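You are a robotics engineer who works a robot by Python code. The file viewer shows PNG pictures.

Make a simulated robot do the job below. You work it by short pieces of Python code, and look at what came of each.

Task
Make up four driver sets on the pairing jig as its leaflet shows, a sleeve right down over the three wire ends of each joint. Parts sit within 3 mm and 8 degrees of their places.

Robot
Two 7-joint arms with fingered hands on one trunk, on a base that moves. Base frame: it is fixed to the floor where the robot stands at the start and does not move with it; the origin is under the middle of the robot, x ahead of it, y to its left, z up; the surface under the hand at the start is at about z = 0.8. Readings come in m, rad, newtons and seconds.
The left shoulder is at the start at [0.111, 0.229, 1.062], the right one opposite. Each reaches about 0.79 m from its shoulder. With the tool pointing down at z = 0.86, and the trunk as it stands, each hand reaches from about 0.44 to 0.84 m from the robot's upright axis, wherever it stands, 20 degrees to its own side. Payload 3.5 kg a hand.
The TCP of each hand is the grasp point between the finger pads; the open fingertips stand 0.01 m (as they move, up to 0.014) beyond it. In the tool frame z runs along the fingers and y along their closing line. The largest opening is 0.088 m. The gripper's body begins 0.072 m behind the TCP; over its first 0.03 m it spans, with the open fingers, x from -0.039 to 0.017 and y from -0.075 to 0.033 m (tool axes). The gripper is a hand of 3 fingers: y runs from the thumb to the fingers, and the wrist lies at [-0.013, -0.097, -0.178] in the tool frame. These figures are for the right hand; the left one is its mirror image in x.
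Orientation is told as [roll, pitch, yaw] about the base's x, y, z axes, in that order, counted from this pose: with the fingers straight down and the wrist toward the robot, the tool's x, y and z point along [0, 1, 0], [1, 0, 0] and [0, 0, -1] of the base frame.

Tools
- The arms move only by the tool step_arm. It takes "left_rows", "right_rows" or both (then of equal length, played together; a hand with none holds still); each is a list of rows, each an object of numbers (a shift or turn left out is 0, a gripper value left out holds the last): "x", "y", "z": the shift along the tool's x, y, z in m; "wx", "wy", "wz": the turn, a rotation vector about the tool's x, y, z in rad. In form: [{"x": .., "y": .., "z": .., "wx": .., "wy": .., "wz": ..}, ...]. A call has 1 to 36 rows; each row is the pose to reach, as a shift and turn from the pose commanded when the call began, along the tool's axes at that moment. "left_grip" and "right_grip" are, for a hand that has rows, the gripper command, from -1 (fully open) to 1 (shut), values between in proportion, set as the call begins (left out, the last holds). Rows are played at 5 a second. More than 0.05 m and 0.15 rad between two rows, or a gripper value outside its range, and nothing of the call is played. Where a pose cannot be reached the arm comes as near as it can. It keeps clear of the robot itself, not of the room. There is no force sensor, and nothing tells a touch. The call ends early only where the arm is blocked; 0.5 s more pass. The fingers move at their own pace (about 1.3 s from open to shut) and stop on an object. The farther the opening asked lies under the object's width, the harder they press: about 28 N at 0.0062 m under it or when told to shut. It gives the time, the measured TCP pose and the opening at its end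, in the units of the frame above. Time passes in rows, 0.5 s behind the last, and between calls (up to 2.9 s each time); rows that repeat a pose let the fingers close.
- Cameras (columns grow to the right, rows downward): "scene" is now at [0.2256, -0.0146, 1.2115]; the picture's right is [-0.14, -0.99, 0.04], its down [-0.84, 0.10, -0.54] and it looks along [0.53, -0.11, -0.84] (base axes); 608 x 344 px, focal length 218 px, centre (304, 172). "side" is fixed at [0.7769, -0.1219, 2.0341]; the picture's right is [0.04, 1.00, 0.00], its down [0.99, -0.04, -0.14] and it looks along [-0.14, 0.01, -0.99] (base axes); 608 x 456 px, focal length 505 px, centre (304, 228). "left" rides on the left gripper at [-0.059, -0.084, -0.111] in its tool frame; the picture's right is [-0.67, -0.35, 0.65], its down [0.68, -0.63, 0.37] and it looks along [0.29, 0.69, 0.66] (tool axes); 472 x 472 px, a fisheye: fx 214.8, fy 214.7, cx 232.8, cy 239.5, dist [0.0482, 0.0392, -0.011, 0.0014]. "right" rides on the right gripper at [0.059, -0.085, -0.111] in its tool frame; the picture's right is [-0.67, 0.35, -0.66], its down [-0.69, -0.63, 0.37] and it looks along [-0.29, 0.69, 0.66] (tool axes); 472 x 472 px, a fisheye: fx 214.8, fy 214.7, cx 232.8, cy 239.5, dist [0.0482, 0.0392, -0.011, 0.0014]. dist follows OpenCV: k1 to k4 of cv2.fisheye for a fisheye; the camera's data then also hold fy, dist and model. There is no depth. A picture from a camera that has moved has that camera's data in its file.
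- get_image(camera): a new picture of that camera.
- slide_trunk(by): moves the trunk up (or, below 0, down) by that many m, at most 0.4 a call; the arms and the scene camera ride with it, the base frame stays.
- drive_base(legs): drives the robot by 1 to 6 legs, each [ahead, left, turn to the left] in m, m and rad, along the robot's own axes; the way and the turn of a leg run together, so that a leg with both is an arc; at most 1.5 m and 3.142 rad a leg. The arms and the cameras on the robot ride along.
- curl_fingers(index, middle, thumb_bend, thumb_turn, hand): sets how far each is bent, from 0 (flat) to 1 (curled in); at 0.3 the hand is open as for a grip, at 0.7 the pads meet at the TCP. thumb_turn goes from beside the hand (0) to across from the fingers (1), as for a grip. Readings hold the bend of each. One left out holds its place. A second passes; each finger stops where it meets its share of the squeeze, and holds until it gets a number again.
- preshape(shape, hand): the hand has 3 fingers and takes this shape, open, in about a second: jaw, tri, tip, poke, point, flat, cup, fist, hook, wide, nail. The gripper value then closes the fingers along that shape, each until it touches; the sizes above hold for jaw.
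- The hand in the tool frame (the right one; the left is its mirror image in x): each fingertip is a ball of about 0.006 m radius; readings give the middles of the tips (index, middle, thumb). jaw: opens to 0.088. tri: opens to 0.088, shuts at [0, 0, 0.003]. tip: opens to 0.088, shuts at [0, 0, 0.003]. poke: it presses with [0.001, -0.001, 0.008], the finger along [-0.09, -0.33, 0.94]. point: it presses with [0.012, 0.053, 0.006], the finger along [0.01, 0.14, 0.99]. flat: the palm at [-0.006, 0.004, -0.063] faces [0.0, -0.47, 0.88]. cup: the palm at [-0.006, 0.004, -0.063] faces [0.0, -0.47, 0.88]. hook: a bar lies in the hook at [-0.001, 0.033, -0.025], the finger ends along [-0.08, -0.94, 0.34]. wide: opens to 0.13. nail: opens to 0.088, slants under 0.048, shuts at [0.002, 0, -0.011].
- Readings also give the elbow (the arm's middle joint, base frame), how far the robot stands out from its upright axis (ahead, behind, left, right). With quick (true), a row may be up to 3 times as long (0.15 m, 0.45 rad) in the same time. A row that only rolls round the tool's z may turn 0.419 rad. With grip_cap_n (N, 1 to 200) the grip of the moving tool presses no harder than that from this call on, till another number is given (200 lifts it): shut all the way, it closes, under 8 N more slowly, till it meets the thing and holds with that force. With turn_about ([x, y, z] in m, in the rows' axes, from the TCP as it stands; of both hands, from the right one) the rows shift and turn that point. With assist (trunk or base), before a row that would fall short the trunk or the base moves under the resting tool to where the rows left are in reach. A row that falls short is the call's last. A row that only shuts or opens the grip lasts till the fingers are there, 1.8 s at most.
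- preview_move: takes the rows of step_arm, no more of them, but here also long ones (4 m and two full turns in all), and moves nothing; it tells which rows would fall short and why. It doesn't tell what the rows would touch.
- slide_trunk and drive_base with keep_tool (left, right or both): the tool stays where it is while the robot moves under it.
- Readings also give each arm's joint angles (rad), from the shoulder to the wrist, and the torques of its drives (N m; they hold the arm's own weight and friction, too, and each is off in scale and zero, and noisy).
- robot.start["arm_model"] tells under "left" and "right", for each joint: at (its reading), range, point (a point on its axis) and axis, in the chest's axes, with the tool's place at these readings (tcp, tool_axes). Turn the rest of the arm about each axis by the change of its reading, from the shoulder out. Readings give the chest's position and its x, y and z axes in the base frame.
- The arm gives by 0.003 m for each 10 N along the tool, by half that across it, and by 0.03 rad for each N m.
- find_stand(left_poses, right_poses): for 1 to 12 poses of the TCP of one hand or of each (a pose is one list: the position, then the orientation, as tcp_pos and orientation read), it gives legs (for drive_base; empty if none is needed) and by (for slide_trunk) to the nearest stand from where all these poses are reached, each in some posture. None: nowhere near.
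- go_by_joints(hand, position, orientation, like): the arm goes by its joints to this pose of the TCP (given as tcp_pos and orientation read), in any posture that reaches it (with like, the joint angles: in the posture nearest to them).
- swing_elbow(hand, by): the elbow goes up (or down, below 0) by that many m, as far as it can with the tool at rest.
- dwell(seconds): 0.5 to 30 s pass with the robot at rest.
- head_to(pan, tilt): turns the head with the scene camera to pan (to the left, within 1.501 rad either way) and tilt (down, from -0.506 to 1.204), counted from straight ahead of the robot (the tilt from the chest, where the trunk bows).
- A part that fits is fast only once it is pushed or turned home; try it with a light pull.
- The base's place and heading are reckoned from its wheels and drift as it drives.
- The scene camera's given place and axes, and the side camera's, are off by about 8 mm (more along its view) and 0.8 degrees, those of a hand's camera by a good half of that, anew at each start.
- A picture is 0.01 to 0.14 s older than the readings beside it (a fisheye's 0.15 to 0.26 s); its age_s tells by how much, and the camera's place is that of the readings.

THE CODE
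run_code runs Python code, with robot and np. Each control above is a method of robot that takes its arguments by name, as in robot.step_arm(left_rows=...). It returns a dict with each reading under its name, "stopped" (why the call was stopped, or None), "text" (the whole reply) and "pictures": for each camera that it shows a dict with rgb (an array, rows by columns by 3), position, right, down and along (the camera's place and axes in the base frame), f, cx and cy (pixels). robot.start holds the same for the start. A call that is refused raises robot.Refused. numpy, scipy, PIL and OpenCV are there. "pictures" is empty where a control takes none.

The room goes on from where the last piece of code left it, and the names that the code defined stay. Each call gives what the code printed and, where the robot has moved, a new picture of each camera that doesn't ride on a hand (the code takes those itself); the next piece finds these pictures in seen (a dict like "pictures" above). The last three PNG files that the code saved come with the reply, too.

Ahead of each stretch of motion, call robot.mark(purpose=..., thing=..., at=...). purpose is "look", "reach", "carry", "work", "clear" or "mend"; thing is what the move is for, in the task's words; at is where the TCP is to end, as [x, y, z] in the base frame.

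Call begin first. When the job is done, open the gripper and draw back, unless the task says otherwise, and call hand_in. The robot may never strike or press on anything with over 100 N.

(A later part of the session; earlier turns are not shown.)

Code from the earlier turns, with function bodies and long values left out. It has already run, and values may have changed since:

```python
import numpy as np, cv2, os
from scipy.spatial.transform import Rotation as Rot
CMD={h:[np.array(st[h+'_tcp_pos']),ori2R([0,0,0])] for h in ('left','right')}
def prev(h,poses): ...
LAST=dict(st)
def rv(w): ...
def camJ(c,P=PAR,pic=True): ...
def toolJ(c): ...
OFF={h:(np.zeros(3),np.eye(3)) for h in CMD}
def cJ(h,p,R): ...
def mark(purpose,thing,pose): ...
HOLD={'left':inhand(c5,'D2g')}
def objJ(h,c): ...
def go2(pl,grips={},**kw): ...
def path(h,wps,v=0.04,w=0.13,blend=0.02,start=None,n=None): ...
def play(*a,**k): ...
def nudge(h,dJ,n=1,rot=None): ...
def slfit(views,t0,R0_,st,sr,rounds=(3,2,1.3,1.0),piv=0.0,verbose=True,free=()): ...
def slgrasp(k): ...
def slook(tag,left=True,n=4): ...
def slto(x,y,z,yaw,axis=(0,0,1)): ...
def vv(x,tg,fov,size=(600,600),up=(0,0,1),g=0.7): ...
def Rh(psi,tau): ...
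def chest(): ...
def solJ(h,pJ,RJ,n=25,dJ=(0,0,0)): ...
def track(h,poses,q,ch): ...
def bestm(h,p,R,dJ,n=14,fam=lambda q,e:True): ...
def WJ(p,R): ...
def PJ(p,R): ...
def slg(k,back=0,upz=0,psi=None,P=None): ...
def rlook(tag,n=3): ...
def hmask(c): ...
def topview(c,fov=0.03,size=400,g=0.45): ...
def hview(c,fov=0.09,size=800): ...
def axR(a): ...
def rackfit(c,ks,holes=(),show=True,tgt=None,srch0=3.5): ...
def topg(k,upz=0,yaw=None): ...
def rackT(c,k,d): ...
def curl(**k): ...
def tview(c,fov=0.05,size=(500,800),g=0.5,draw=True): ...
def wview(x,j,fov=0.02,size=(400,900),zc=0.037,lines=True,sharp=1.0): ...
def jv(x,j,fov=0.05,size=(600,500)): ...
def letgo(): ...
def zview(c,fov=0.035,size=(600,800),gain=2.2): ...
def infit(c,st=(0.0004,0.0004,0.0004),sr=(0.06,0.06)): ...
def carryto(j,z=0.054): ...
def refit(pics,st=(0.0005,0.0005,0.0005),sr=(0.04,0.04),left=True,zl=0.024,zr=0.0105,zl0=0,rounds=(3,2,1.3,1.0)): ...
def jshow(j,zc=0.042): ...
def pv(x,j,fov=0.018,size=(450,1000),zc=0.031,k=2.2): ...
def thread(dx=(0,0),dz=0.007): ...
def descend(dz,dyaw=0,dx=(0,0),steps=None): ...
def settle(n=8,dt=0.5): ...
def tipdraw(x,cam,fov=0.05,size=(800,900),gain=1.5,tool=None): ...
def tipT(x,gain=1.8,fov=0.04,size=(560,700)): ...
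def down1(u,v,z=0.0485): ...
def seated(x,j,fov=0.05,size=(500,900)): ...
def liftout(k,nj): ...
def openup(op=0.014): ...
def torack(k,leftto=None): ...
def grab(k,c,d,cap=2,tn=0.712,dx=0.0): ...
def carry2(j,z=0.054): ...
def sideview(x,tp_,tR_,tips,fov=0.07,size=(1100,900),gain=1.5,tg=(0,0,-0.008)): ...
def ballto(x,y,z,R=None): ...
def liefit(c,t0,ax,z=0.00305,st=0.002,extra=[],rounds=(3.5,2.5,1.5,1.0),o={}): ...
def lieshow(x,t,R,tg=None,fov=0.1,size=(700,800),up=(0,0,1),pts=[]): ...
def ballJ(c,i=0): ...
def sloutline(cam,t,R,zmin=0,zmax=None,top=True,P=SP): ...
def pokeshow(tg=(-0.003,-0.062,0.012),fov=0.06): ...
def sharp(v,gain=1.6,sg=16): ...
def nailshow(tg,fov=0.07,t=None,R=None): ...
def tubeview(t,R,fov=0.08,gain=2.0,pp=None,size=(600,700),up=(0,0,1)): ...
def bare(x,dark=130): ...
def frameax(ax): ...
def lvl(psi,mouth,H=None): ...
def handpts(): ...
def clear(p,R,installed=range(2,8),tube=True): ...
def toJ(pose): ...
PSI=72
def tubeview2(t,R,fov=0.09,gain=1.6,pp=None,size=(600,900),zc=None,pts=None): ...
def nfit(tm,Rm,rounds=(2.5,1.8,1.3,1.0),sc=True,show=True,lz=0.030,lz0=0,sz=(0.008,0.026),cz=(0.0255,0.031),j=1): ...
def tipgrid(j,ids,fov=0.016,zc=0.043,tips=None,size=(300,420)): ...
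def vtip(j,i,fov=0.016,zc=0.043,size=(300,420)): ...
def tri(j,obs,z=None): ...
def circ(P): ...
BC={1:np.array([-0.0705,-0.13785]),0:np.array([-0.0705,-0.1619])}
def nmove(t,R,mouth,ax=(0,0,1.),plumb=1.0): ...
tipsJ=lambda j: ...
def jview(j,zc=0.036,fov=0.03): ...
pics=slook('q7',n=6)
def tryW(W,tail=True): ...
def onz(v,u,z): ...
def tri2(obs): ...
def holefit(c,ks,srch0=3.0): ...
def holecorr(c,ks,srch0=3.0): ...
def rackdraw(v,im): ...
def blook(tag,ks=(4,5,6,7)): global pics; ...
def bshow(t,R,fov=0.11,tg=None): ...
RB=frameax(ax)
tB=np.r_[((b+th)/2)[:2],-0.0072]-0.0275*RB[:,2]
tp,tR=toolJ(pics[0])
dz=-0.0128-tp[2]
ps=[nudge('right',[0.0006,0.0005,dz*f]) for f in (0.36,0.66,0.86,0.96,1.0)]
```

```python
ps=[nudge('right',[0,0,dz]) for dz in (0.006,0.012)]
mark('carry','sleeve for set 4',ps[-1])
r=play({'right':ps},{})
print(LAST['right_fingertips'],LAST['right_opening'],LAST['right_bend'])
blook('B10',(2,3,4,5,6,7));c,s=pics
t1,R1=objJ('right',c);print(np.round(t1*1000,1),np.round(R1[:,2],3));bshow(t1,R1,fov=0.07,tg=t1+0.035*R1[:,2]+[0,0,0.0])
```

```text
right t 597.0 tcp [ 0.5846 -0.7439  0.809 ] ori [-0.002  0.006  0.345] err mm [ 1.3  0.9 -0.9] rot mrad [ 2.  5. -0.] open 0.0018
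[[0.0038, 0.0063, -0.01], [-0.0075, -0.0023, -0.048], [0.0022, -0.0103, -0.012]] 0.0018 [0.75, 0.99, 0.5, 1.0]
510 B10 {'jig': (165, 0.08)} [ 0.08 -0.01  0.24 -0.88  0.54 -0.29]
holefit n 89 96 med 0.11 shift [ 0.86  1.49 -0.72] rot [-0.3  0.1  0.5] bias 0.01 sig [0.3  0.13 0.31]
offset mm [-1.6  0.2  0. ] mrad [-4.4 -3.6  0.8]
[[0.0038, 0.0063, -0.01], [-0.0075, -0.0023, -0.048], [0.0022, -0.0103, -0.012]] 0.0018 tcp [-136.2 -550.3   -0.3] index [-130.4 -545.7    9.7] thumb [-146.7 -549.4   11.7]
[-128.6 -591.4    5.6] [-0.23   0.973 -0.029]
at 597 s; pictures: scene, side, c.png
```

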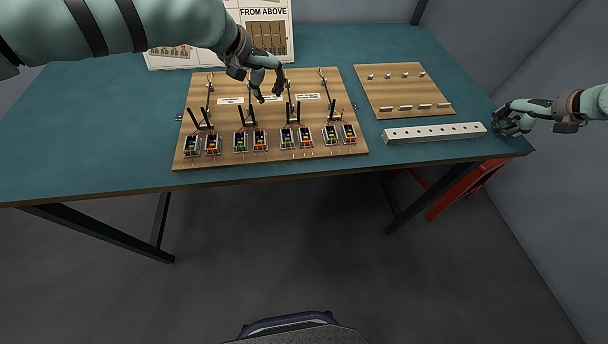

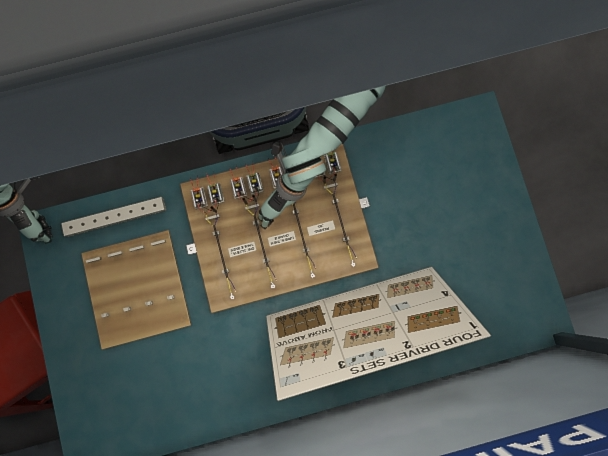

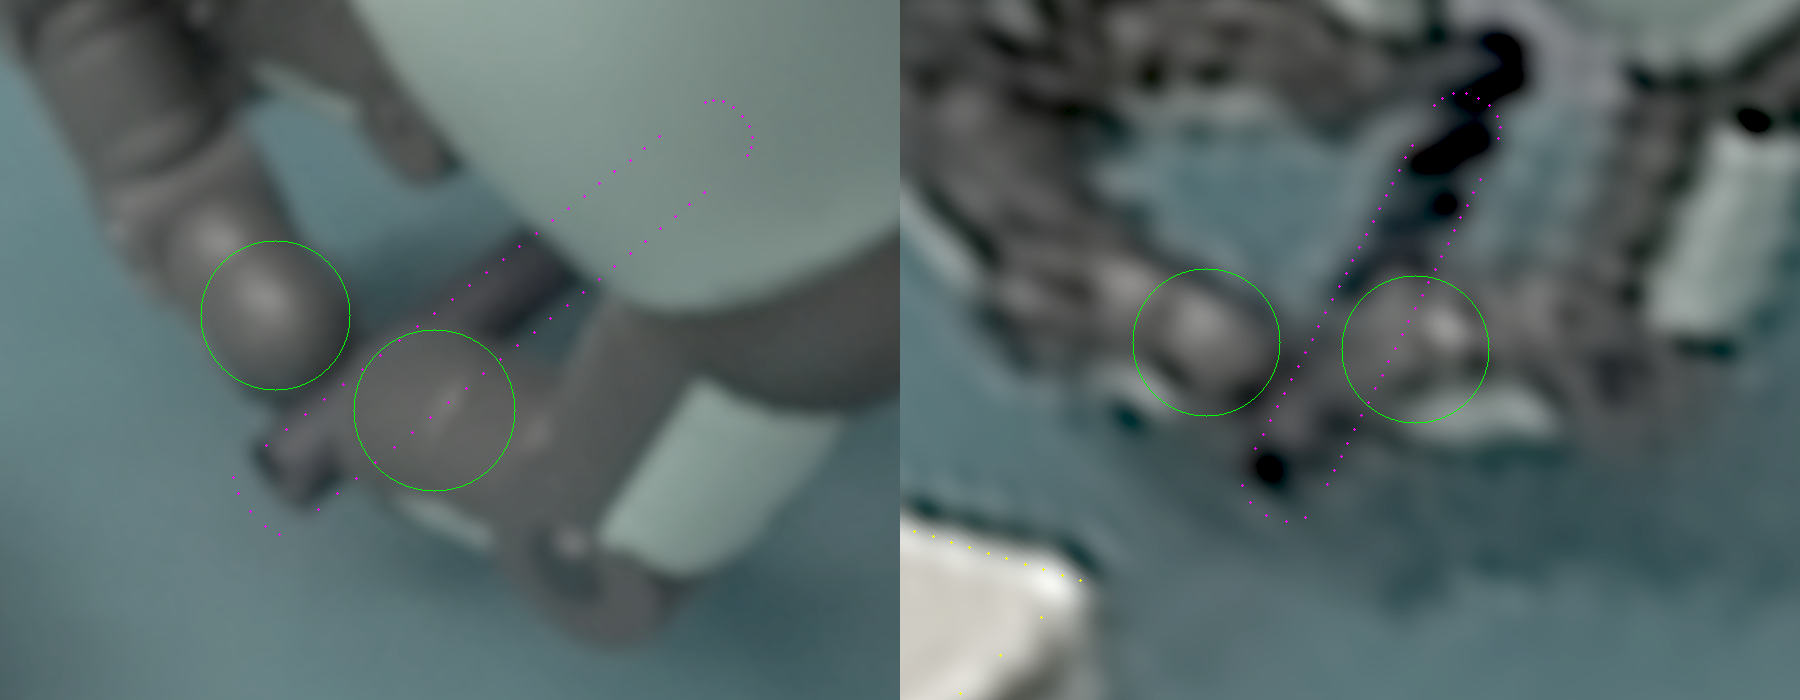

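```python
HOLD['right']=(np.array([-0.0446,0.0015,-0.0065]),frameax([0.995,-0.085,0.04]))
p0,R0=toJ(CMD['right'])
OFF['right']=(np.array([-0.6,1.5,0.5])/1000,rv([-0.003,0.001,0.002]))
p0,R0=toJ(CMD['right'])
pE,RE=lvl(PSI,[-0.0705,-0.1619,0.060]);E=cJ('right',pE,RE)
rvv=Rot.from_matrix(RE@R0.T).as_rotvec();print(np.degrees(np.linalg.norm(rvv)),np.round(pE*1000))
W=[cJ('right',p0+[0,0,0.025],R0),cJ('right',[-0.115,-0.50,0.07],rv(0.12*rvv)@R0),cJ('right',[-0.08,-0.30,0.118],rv(0.75*rvv)@R0),cJ('right',pE+[0,-0.012,0.014],RE),E]
ps=path('right',W,0.016,0.09,0.008);print(len(ps))
for i,P in enumerate(ps[::2]): print(i*2,np.round(toJ(P)[0]*1000),clear(*toJ(P),installed=range(1,8)))
print(prev('right',ps if len(ps)<=36 else ps[1::2]+[ps[-1]]))
for z in (0.046,0.033,0.028,0.022,0.0154):
    p,R=lvl(PSI,[-0.0705,-0.1619,z]);print(z,np.round(p*1000),clear(p,R,installed=range(1,8),tube=False))
```

```text
96.21842933580162 [ -67. -158.  105.]
30
0 [-137. -551.    7.] {'board': 18, 'sleeve': 373, 'wire': 355}
2 [-133. -541.   34.] {'board': 44, 'sleeve': 369, 'wire': 353}
4 [-123. -518.   54.] {'board': 45, 'sleeve': 357, 'wire': 343}
6 [-114. -494.   71.] {'board': 58, 'sleeve': 347, 'wire': 325}
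8 [-109. -463.   79.] {'board': 54, 'sleeve': 318, 'wire': 297}
10 [-103. -433.   86.] {'board': 55, 'sleeve': 290, 'wire': 269}
12 [ -98. -402.   93.] {'board': 56, 'sleeve': 261, 'wire': 242}
14 [ -93. -372.  101.] {'board': 58, 'sleeve': 233, 'wire': 215}
16 [ -87. -341.  108.] {'board': 60, 'sleeve': 205, 'wire': 189}
18 [ -82. -311.  115.] {'board': 63, 'sleeve': 178, 'wire': 163}
20 [ -78. -279.  118.] {'board': 63, 'sleeve': 148, 'wire': 133}
22 [ -75. -248.  118.] {'board': 62, 'sleeve': 116, 'wire': 99}
24 [ -71. -216.  119.] {'board': 74, 'sleeve': 83, 'wire': 64}
26 [ -68. -184.  119.] {'board': 65, 'sleeve': 46, 'wire': 33}
28 [ -67. -161.  108.] {'board': 39, 'sleeve': 21, 'wire': 10}
every row is in reach
right fingertips at the last pose, as now bent (base frame): [[0.574, -0.357, 0.919], [0.561, -0.393, 0.908], [0.558, -0.357, 0.919]]
0.046 [ -67. -158.   91.] {'board': 32, 'sleeve': 27, 'wire': 34}
0.033 [ -67. -158.   78.] {'board': 19, 'sleeve': 21, 'wire': 22}
0.028 [ -67. -158.   73.] {'board': 14, 'sleeve': 20, 'wire': 17}
0.022 [ -67. -158.   67.] {'board': 8, 'sleeve': 19, 'wire': 11}
0.0154 [ -67. -158.   60.] {'board': 2, 'sleeve': 19, 'wire': 5}
at 597 s; pictures: scene, side
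```

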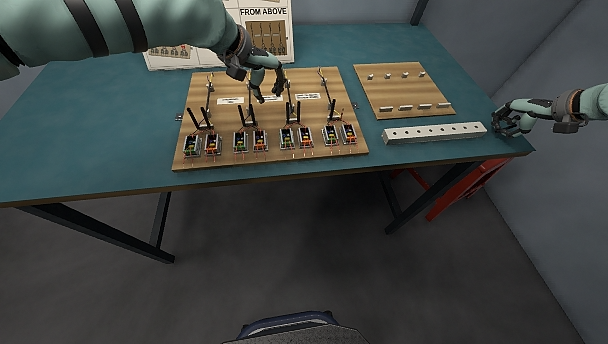

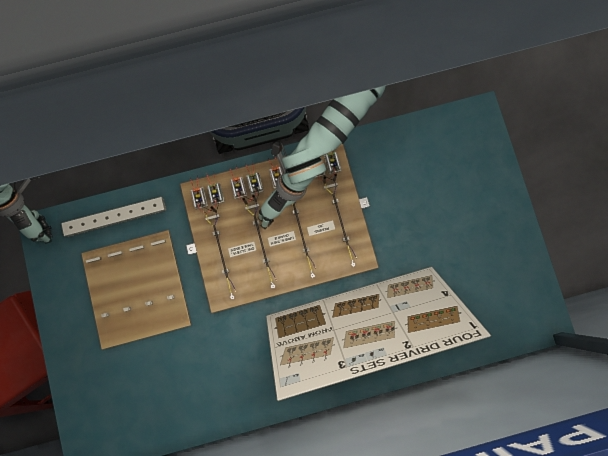

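```python
mark('carry','sleeve for set 4',E)
r=go2({'right':ps})
print(LAST['t'],LAST['right_fingertips'],LAST['right_opening'],LAST['right_joint angles'],LAST['right_elbow'])
pics=slook('q10',n=6);c,s,l=pics
t1,R1=objJ('right',c);print(np.round(t1*1000,1),np.round(R1[:,2],3))
tubeview2(t1,R1,fov=0.06,pts=tipsJ(0))
```

```text
right t 603.7 tcp [ 0.5691 -0.3452  0.9166] ori [ 1.611  0.084 -0.09 ] err mm [1.6 0.4 1.1] rot mrad [ 3. -2.  3.] open 0.001
603.7 [[0.0028, 0.005, -0.0109], [-0.0075, -0.0023, -0.048], [0.0015, -0.0096, -0.0119]] 0.001 [0.824, 1.29, -0.749, 1.963, 2.264, 0.262, 0.552] [0.2813, -0.7391, 0.9535]
511 q10 {'jig': (95, 0.17)} [-0.68 -1.75 -0.54 -4.52  1.04 -2.23]
offset mm [-0.3  2.   0.8] mrad [1.9 0.6 0.6]
512 q10 {'jig': (160, 0.09)} [ 0.11 -0.11  0.16 -0.6   0.6  -0.47]
513 q10 {'jig': (199, 0.12)} [-0.33 -0.32  0.26 -0.53 -0.38 -0.69]
[[0.0028, 0.005, -0.0109], [-0.0075, -0.0023, -0.048], [0.0015, -0.0096, -0.0119]] 0.001 [ -67.2 -158.5  104.5]
[ -71.  -162.5   59.7] [0.001 0.005 1.   ]
at 604 s; pictures: scene, side, c.png
```

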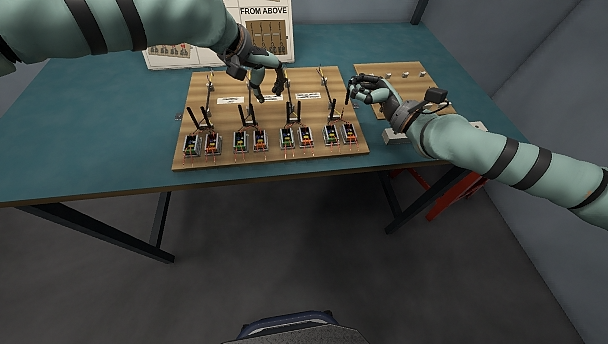

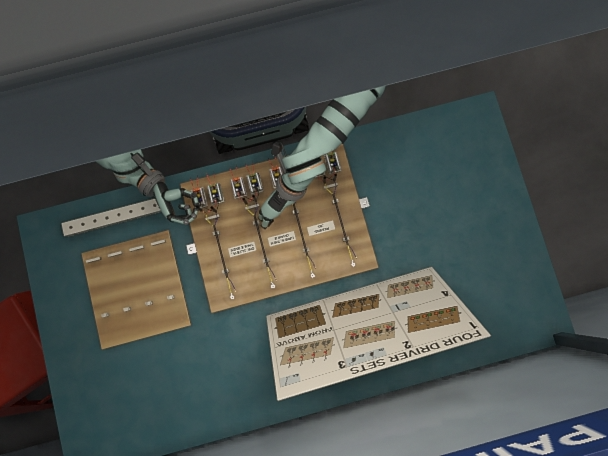

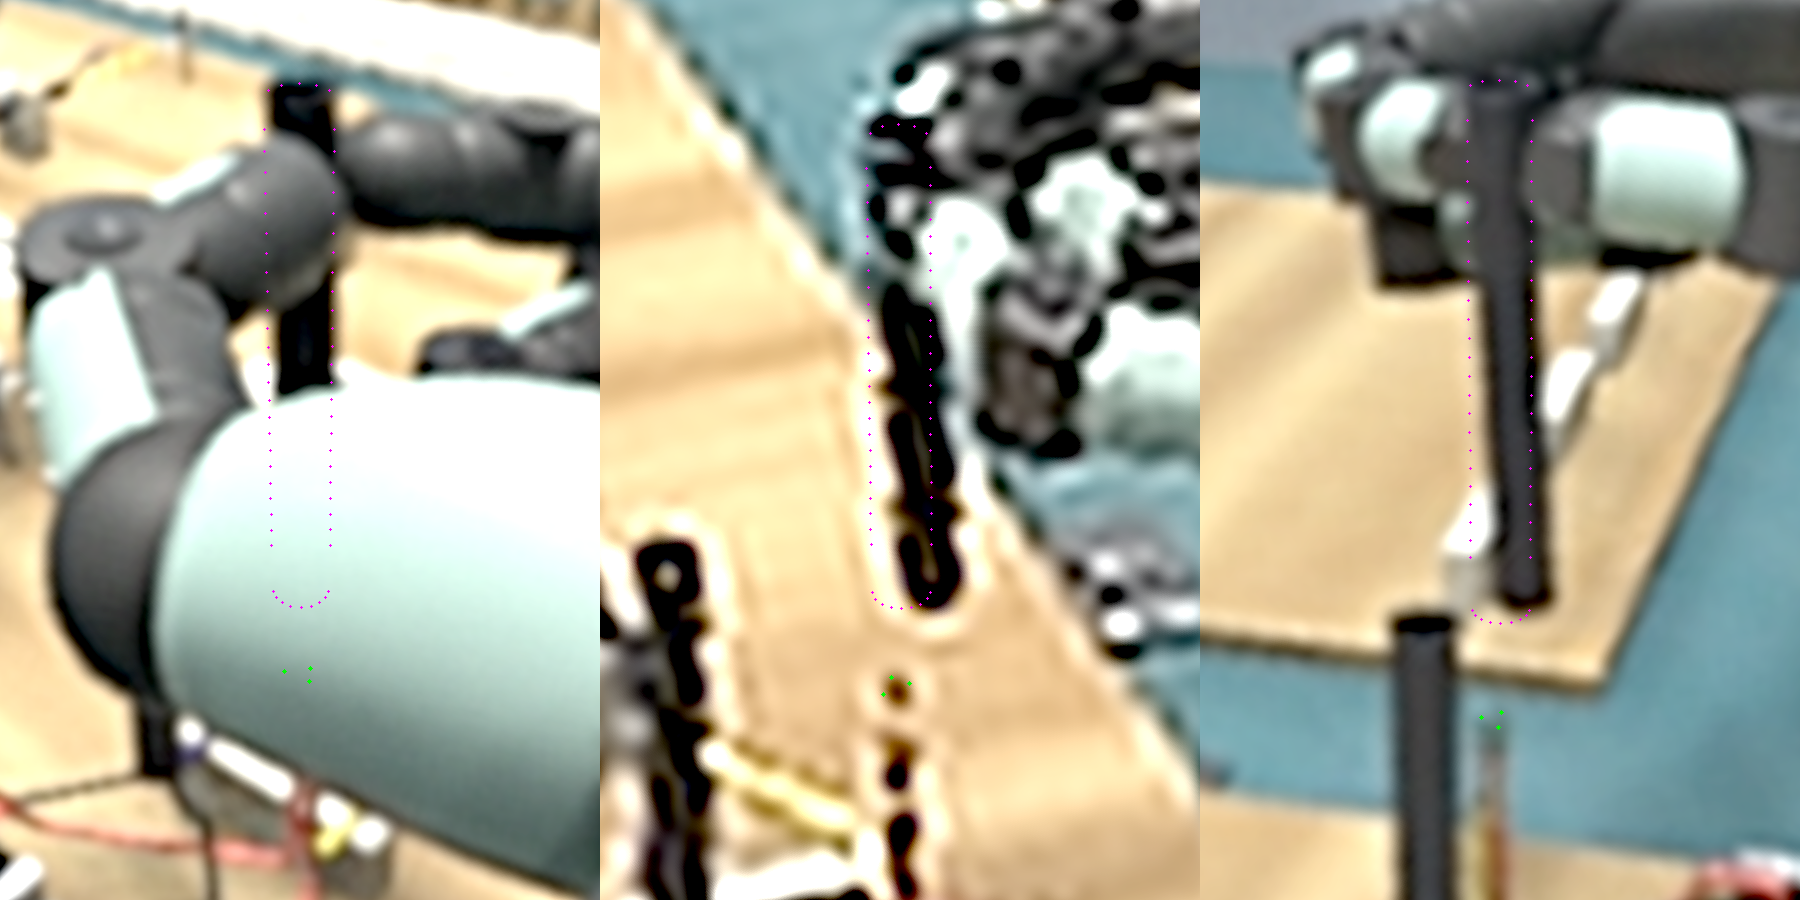

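```python
top=t1+R1[:,2]*0.055;mo=t1+np.array([-0.002,-0.0025,0]);Rg=frameax(top-mo);tg_=top-Rg[:,2]*0.055
def nfit(tm,Rm,rounds=(2.5,1.8,1.3,1.0),sc=True,show=True,lz=0.032,lz0=0,sz=(0.0,0.028),cz=(0.028,0.0335),j=0):
    c,s,l=pics;cb,lb,sb=bare(c),bare(l,110),bare(s,110)
    V=[(cb,camJ(c),dict(zmin=cz[0],zmax=cz[1])),(cb,camJ(c),dict(zmin=0.0515)),(lb,camJ(l),dict(zmin=lz0,zmax=lz))]
    if sc: V.append((sb,camJ(s),dict(zmin=sz[0],zmax=sz[1])))
    tm,Rm=slfit(V,tm,Rm,(0.001,0.001,0.001),(0.08,0.08),rounds=rounds,piv=0.045)
    tp,tR=toolJ(c);H=(tR.T@(tm-tp),tR.T@Rm)
    print('mouth J',np.round(tm*1000,1),'axis',np.round(Rm[:,2],3),'| tool',np.round(H[0]*1000,1),np.round(H[1][:,2],3),'top',np.round((H[0]+0.055*H[1][:,2])*1000,1))
    if show: tubeview2(tm,Rm,fov=0.06,pts=tipsJ(j))
    return tm,Rm,H
t1,R1,H1=nfit(tg_,Rg,show=False);t1,R1,H1=nfit(t1,R1)
```

```text
slfit n [[4, 0, 0], [2, 0, 4], [28, 9, 0], [24, 9, 0]] med 0.13 dx [0.2 0.  0.3 1.5 8. ] bias [0.02 0.2  0.12 0.04] sig mouth [0.16 0.26 0.17] {}
mouth J [ -73.1 -164.9   60.1] axis [0.046 0.049 0.998] | tool [-44.2   0.2  -9.4] [ 0.994 -0.056  0.095] top [10.5 -2.9 -4.2]
slfit n [[4, 0, 0], [2, 0, 4], [28, 9, 0], [24, 9, 0]] med 0.13 dx [ 0.  -0.   0.   0.1  0.7] bias [0.02 0.2  0.12 0.05] sig mouth [0.16 0.26 0.17] {}
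mouth J [ -73.1 -164.9   60.1] axis [0.046 0.048 0.998] | tool [-44.2   0.2  -9.4] [ 0.994 -0.056  0.095] top [10.5 -2.9 -4.2]
at 604 s; pictures: c.png
```

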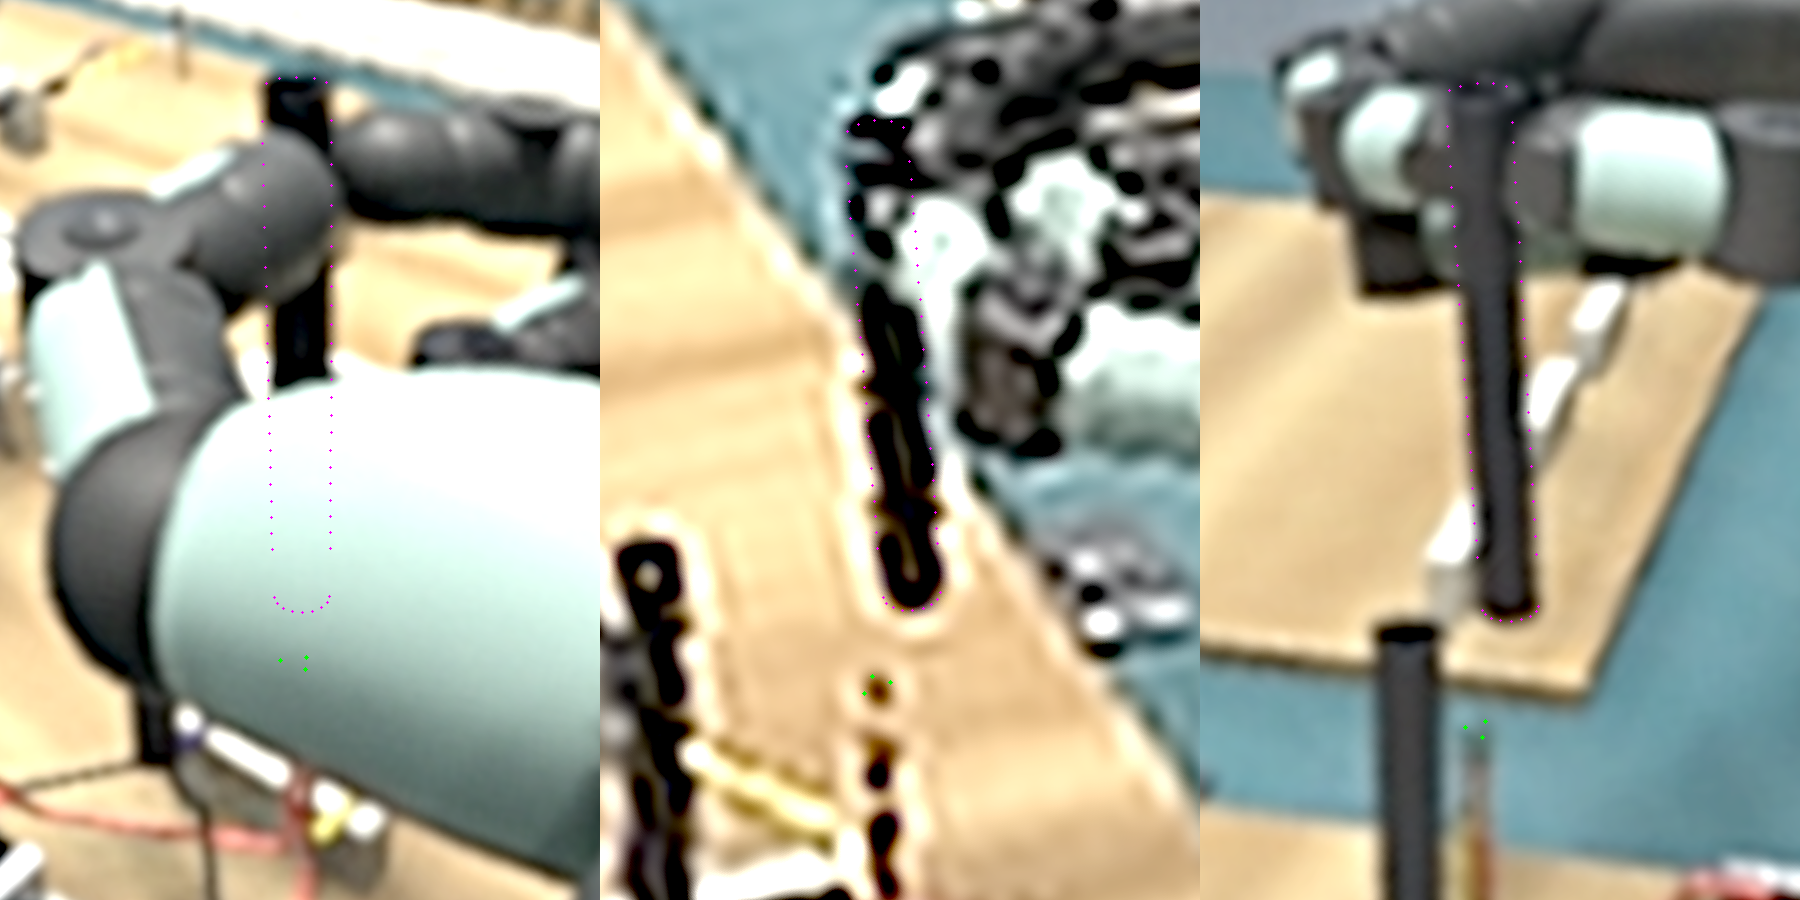

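```python
HOLD['right']=H1
E=nmove(t1,R1,np.r_[BC[0],0.0505])
for dz in (0,0.015,0.022): print(clear(toJ(E)[0]-[0,0,dz],toJ(E)[1],installed=range(1,8),tube=False))
ps=path('right',[E],0.003,0.025,0.001);print(len(ps),prev('right',ps))
mark('carry','sleeve for set 4',E)
r=play({'right':ps+[E]},{})
print(LAST['right_joint angles'])
pics=slook('q11',n=6);c,s,l=pics
t1,R1=objJ('right',c);print(np.round(t1*1000,1),np.round(R1[:,2],3))
t1,R1,H1=nfit(t1,R1)
```

```text
{'board': 27, 'sleeve': 29, 'wire': 38}
{'board': 12, 'sleeve': 21, 'wire': 24}
{'board': 5, 'sleeve': 19, 'wire': 17}
5 every row is in reach
right fingertips at the last pose, as now bent (base frame): [[0.573, -0.357, 0.909], [0.562, -0.392, 0.896], [0.559, -0.356, 0.909]]
right t 605.6 tcp [ 0.5695 -0.3448  0.907 ] ori [ 1.674  0.06  -0.09 ] err mm [ 1.6 -0.1  0.6] rot mrad [ 6.  3. -1.] open 0.001
[0.679, 1.131, -0.567, 1.915, 2.185, 0.175, 0.538]
514 q11 {'jig': (76, 0.28)} [-0.51 -1.06 -0.84 -3.82  1.58 -2.19]
offset mm [-1.2  1.4  0.6] mrad [-2.1 -3.7  5.5]
515 q11 {'jig': (163, 0.1)} [ 0.12  0.02  0.2  -0.66  0.72 -0.42]
516 q11 {'jig': (201, 0.12)} [-0.44 -0.33  0.4  -0.38 -0.62 -0.67]
[[0.0037, 0.0042, -0.0104], [-0.0075, -0.0023, -0.048], [0.0025, -0.0092, -0.0107]] 0.001 [ -65.8 -157.4   95.5]
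[ -69.7 -161.3   50.7] [ 0.003 -0.005  1.   ]
slfit n [[4, 0, 0], [2, 0, 5], [28, 9, 0], [24, 9, 0]] med 0.13 dx [-0.1  0.1  0.5 20.1 37.1] bias [0.02 0.18 0.1  0.1 ] sig mouth [0.18 0.27 0.17] {}
mouth J [ -71.5 -160.3   51.2] axis [ 0.04  -0.025  0.999] | tool [-43.8  -1.9  -9. ] [ 0.996 -0.014  0.088] top [11.  -2.6 -4.2]
at 606 s; pictures: scene, side, c.png
```

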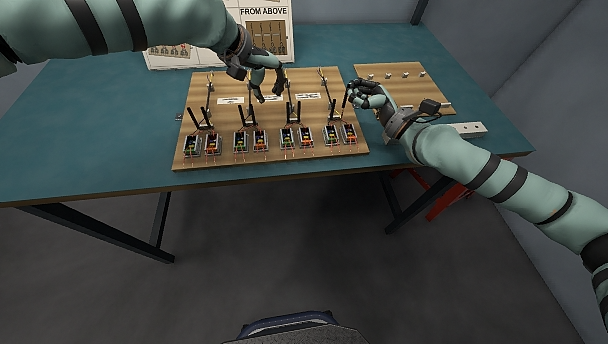

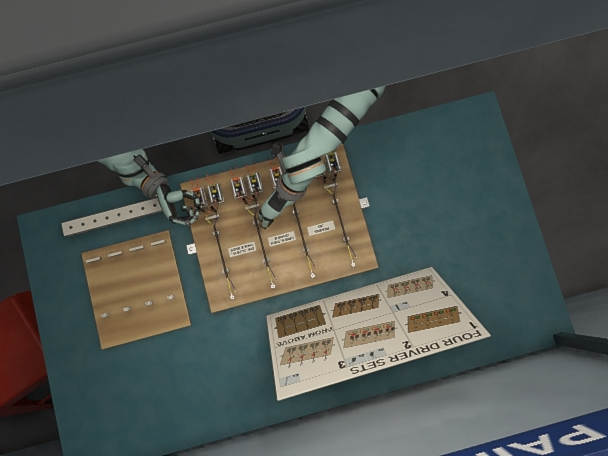

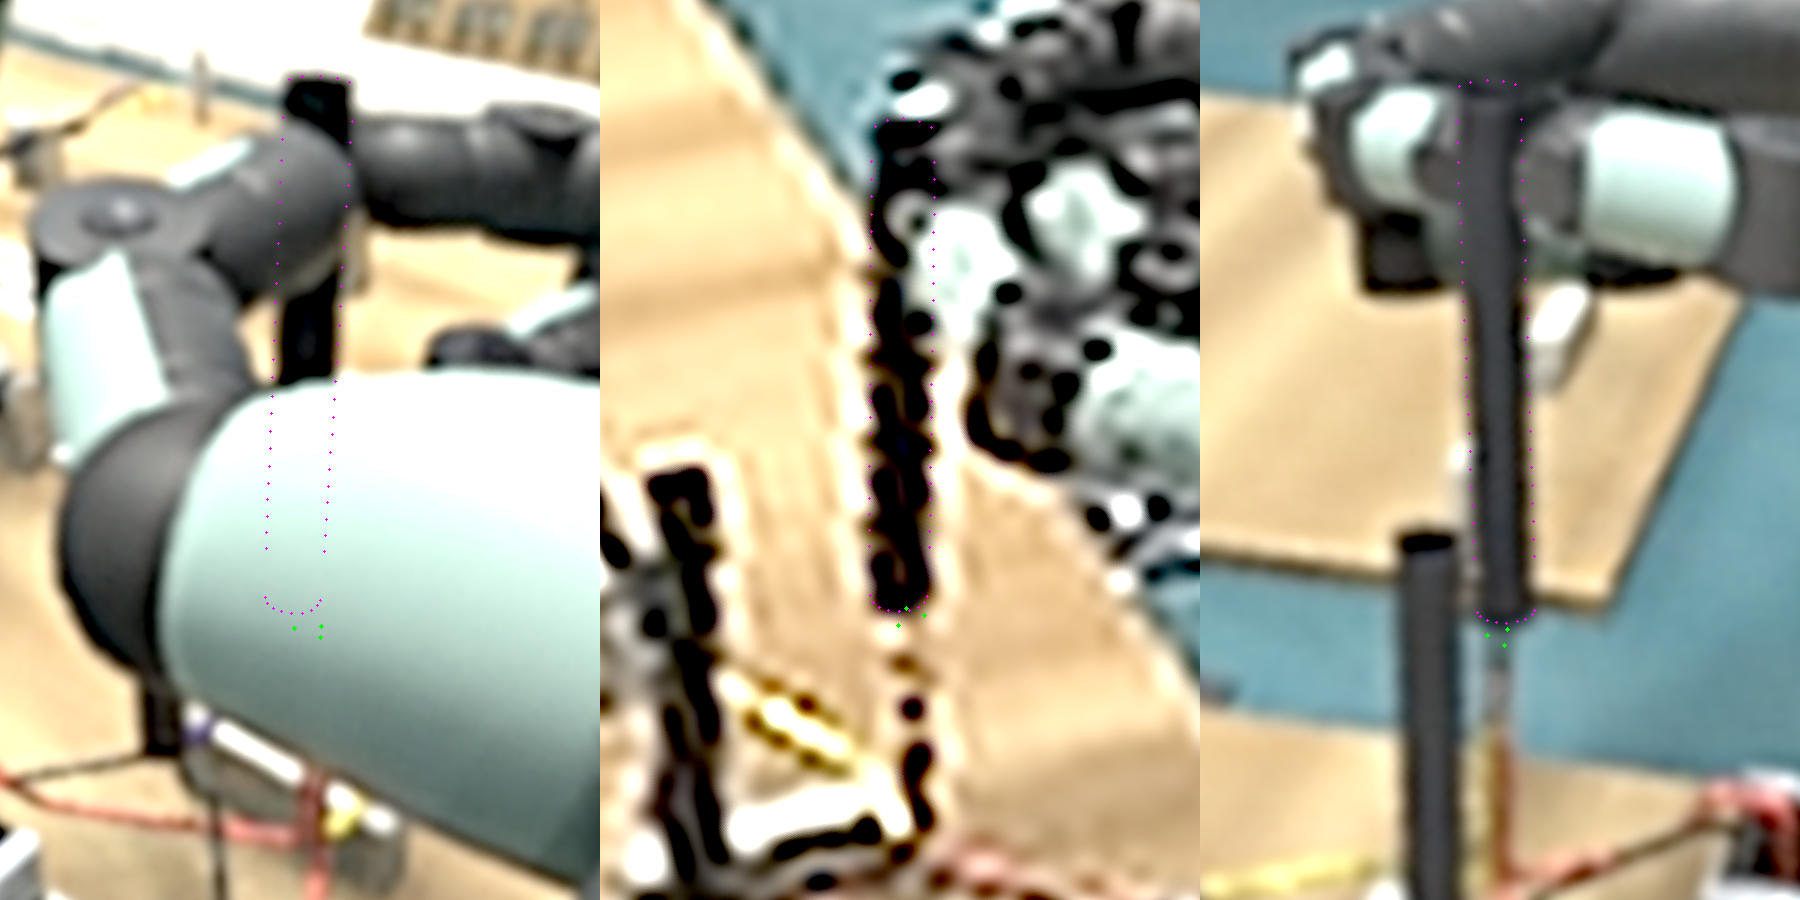

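```python
HOLD['right']=H1
E=nmove(t1,R1,np.r_[BC[0],0.0493])
ps=path('right',[E],0.002,0.02,0.001);print(len(ps))
r=play({'right':ps+[E]},{})
print(LAST['right_joint angles'])
pics=slook('q12',n=6);c,s,l=pics
t1,R1=objJ('right',c);print(np.round(t1*1000,1),np.round(R1[:,2],3))
t1,R1,H1=nfit(t1,R1)
```

```text
4
right t 607.2 tcp [ 0.568  -0.3465  0.906 ] ori [ 1.662  0.012 -0.091] err mm [ 0.8 -1.2  1.5] rot mrad [ 6.  1. -2.] open 0.001
[0.642, 1.089, -0.513, 1.902, 2.131, 0.134, 0.527]
517 q12 {'jig': (80, 0.36)} [-0.32 -0.75 -0.92 -2.59  3.73 -2.53]
offset mm [-1.   2.1  0.8] mrad [-2.6 -4.8  5.2]
518 q12 {'jig': (163, 0.11)} [ 0.12  0.    0.16 -0.72  0.74 -0.36]
519 q12 {'jig': (201, 0.11)} [-0.29 -0.27  0.24 -0.78 -0.05 -0.71]
[[0.0037, 0.0042, -0.0104], [-0.0075, -0.0023, -0.048], [0.0025, -0.0092, -0.0107]] 0.001 [ -66.9 -158.4   93.5]
[ -70.8 -162.5   49.1] [ 0.001 -0.     1.   ]
slfit n [[4, 0, 0], [2, 0, 5], [27, 8, 0], [24, 9, 0]] med 0.13 dx [ 0.1  0.1  0.   5.4 -2.4] bias [0.01 0.17 0.06 0.06] sig mouth [0.19 0.28 0.18] {}
mouth J [ -70.6 -162.2   49.1] axis [-0.001 -0.006  1.   ] | tool [-43.8  -1.7  -8.6] [ 0.997 -0.015  0.082] top [11.  -2.6 -4.1]
at 608 s; pictures: scene, side, c.png
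```

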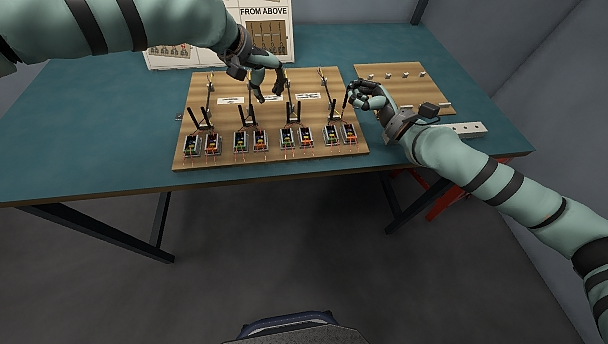

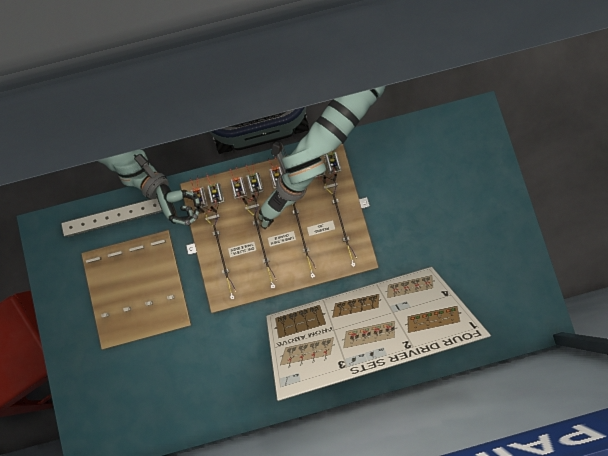

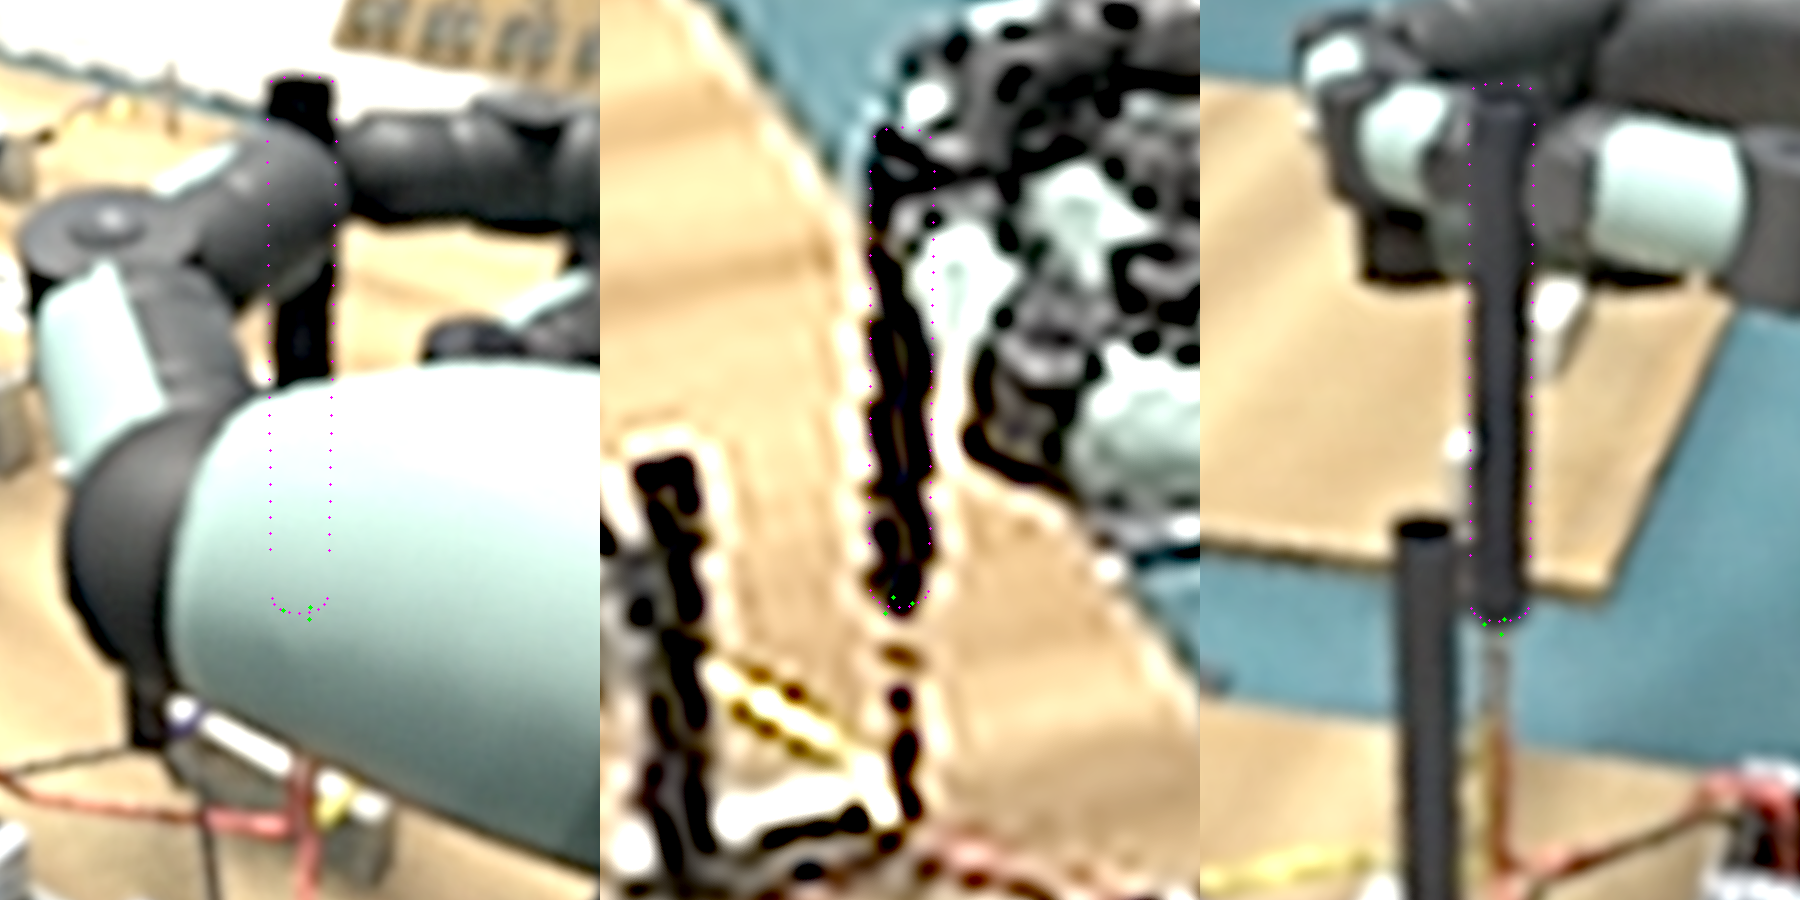

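```python
HOLD['right']=H1
mark('work','sleeve over the three wire ends',nudge('right',[0,0,-0.021]))
thread((0.0,0.0001),0.007)
pics=slook('q13',n=6);c,s,l=pics
t1,R1=objJ('right',c);print(np.round(t1*1000,1),np.round(R1[:,2],3))
t1,R1,H1=nfit(t1,R1,lz0=0.0);jview(0)
```

```text
right t 608.9 tcp [ 0.5684 -0.3449  0.8976] ori [ 1.663  0.015 -0.09 ] err mm [1.3 0.3 0.1] rot mrad [ 7.  4. -1.] open 0.001
520 q13 {'jig': (64, 0.18)} [-0.45 -0.51 -1.12 -3.11 -1.59 -0.15]
offset mm [-0.9  0.7  1.2] mrad [-4.5 -1.3  2.6]
521 q13 {'jig': (161, 0.1)} [ 0.11  0.02  0.17 -0.68  0.74 -0.4 ]
522 q13 {'jig': (198, 0.11)} [-0.32 -0.27  0.26 -0.82 -0.05 -0.66]
[[0.0037, 0.0042, -0.0104], [-0.0075, -0.0023, -0.048], [0.0025, -0.0092, -0.0107]] 0.001 [ -66.6 -156.9   86.1]
[ -70.2 -160.7   41.7] [-0.005 -0.007  1.   ]
slfit n [[4, 0, 0], [2, 0, 5], [22, 9, 0], [24, 9, 0]] med 0.1 dx [ -0.4  -0.3   0.2 -14.3   3.1] bias [-0.04  0.14  0.04  0.03] sig mouth [0.19 0.25 0.17] {}
mouth J [ -70.8 -161.6   41.9] axis [-0.002  0.007  1.   ] | tool [-43.6  -2.   -9.7] [ 0.995 -0.016  0.096] top [11.2 -2.9 -4.4]
at 609 s; pictures: scene, side, c.png, d.png
```

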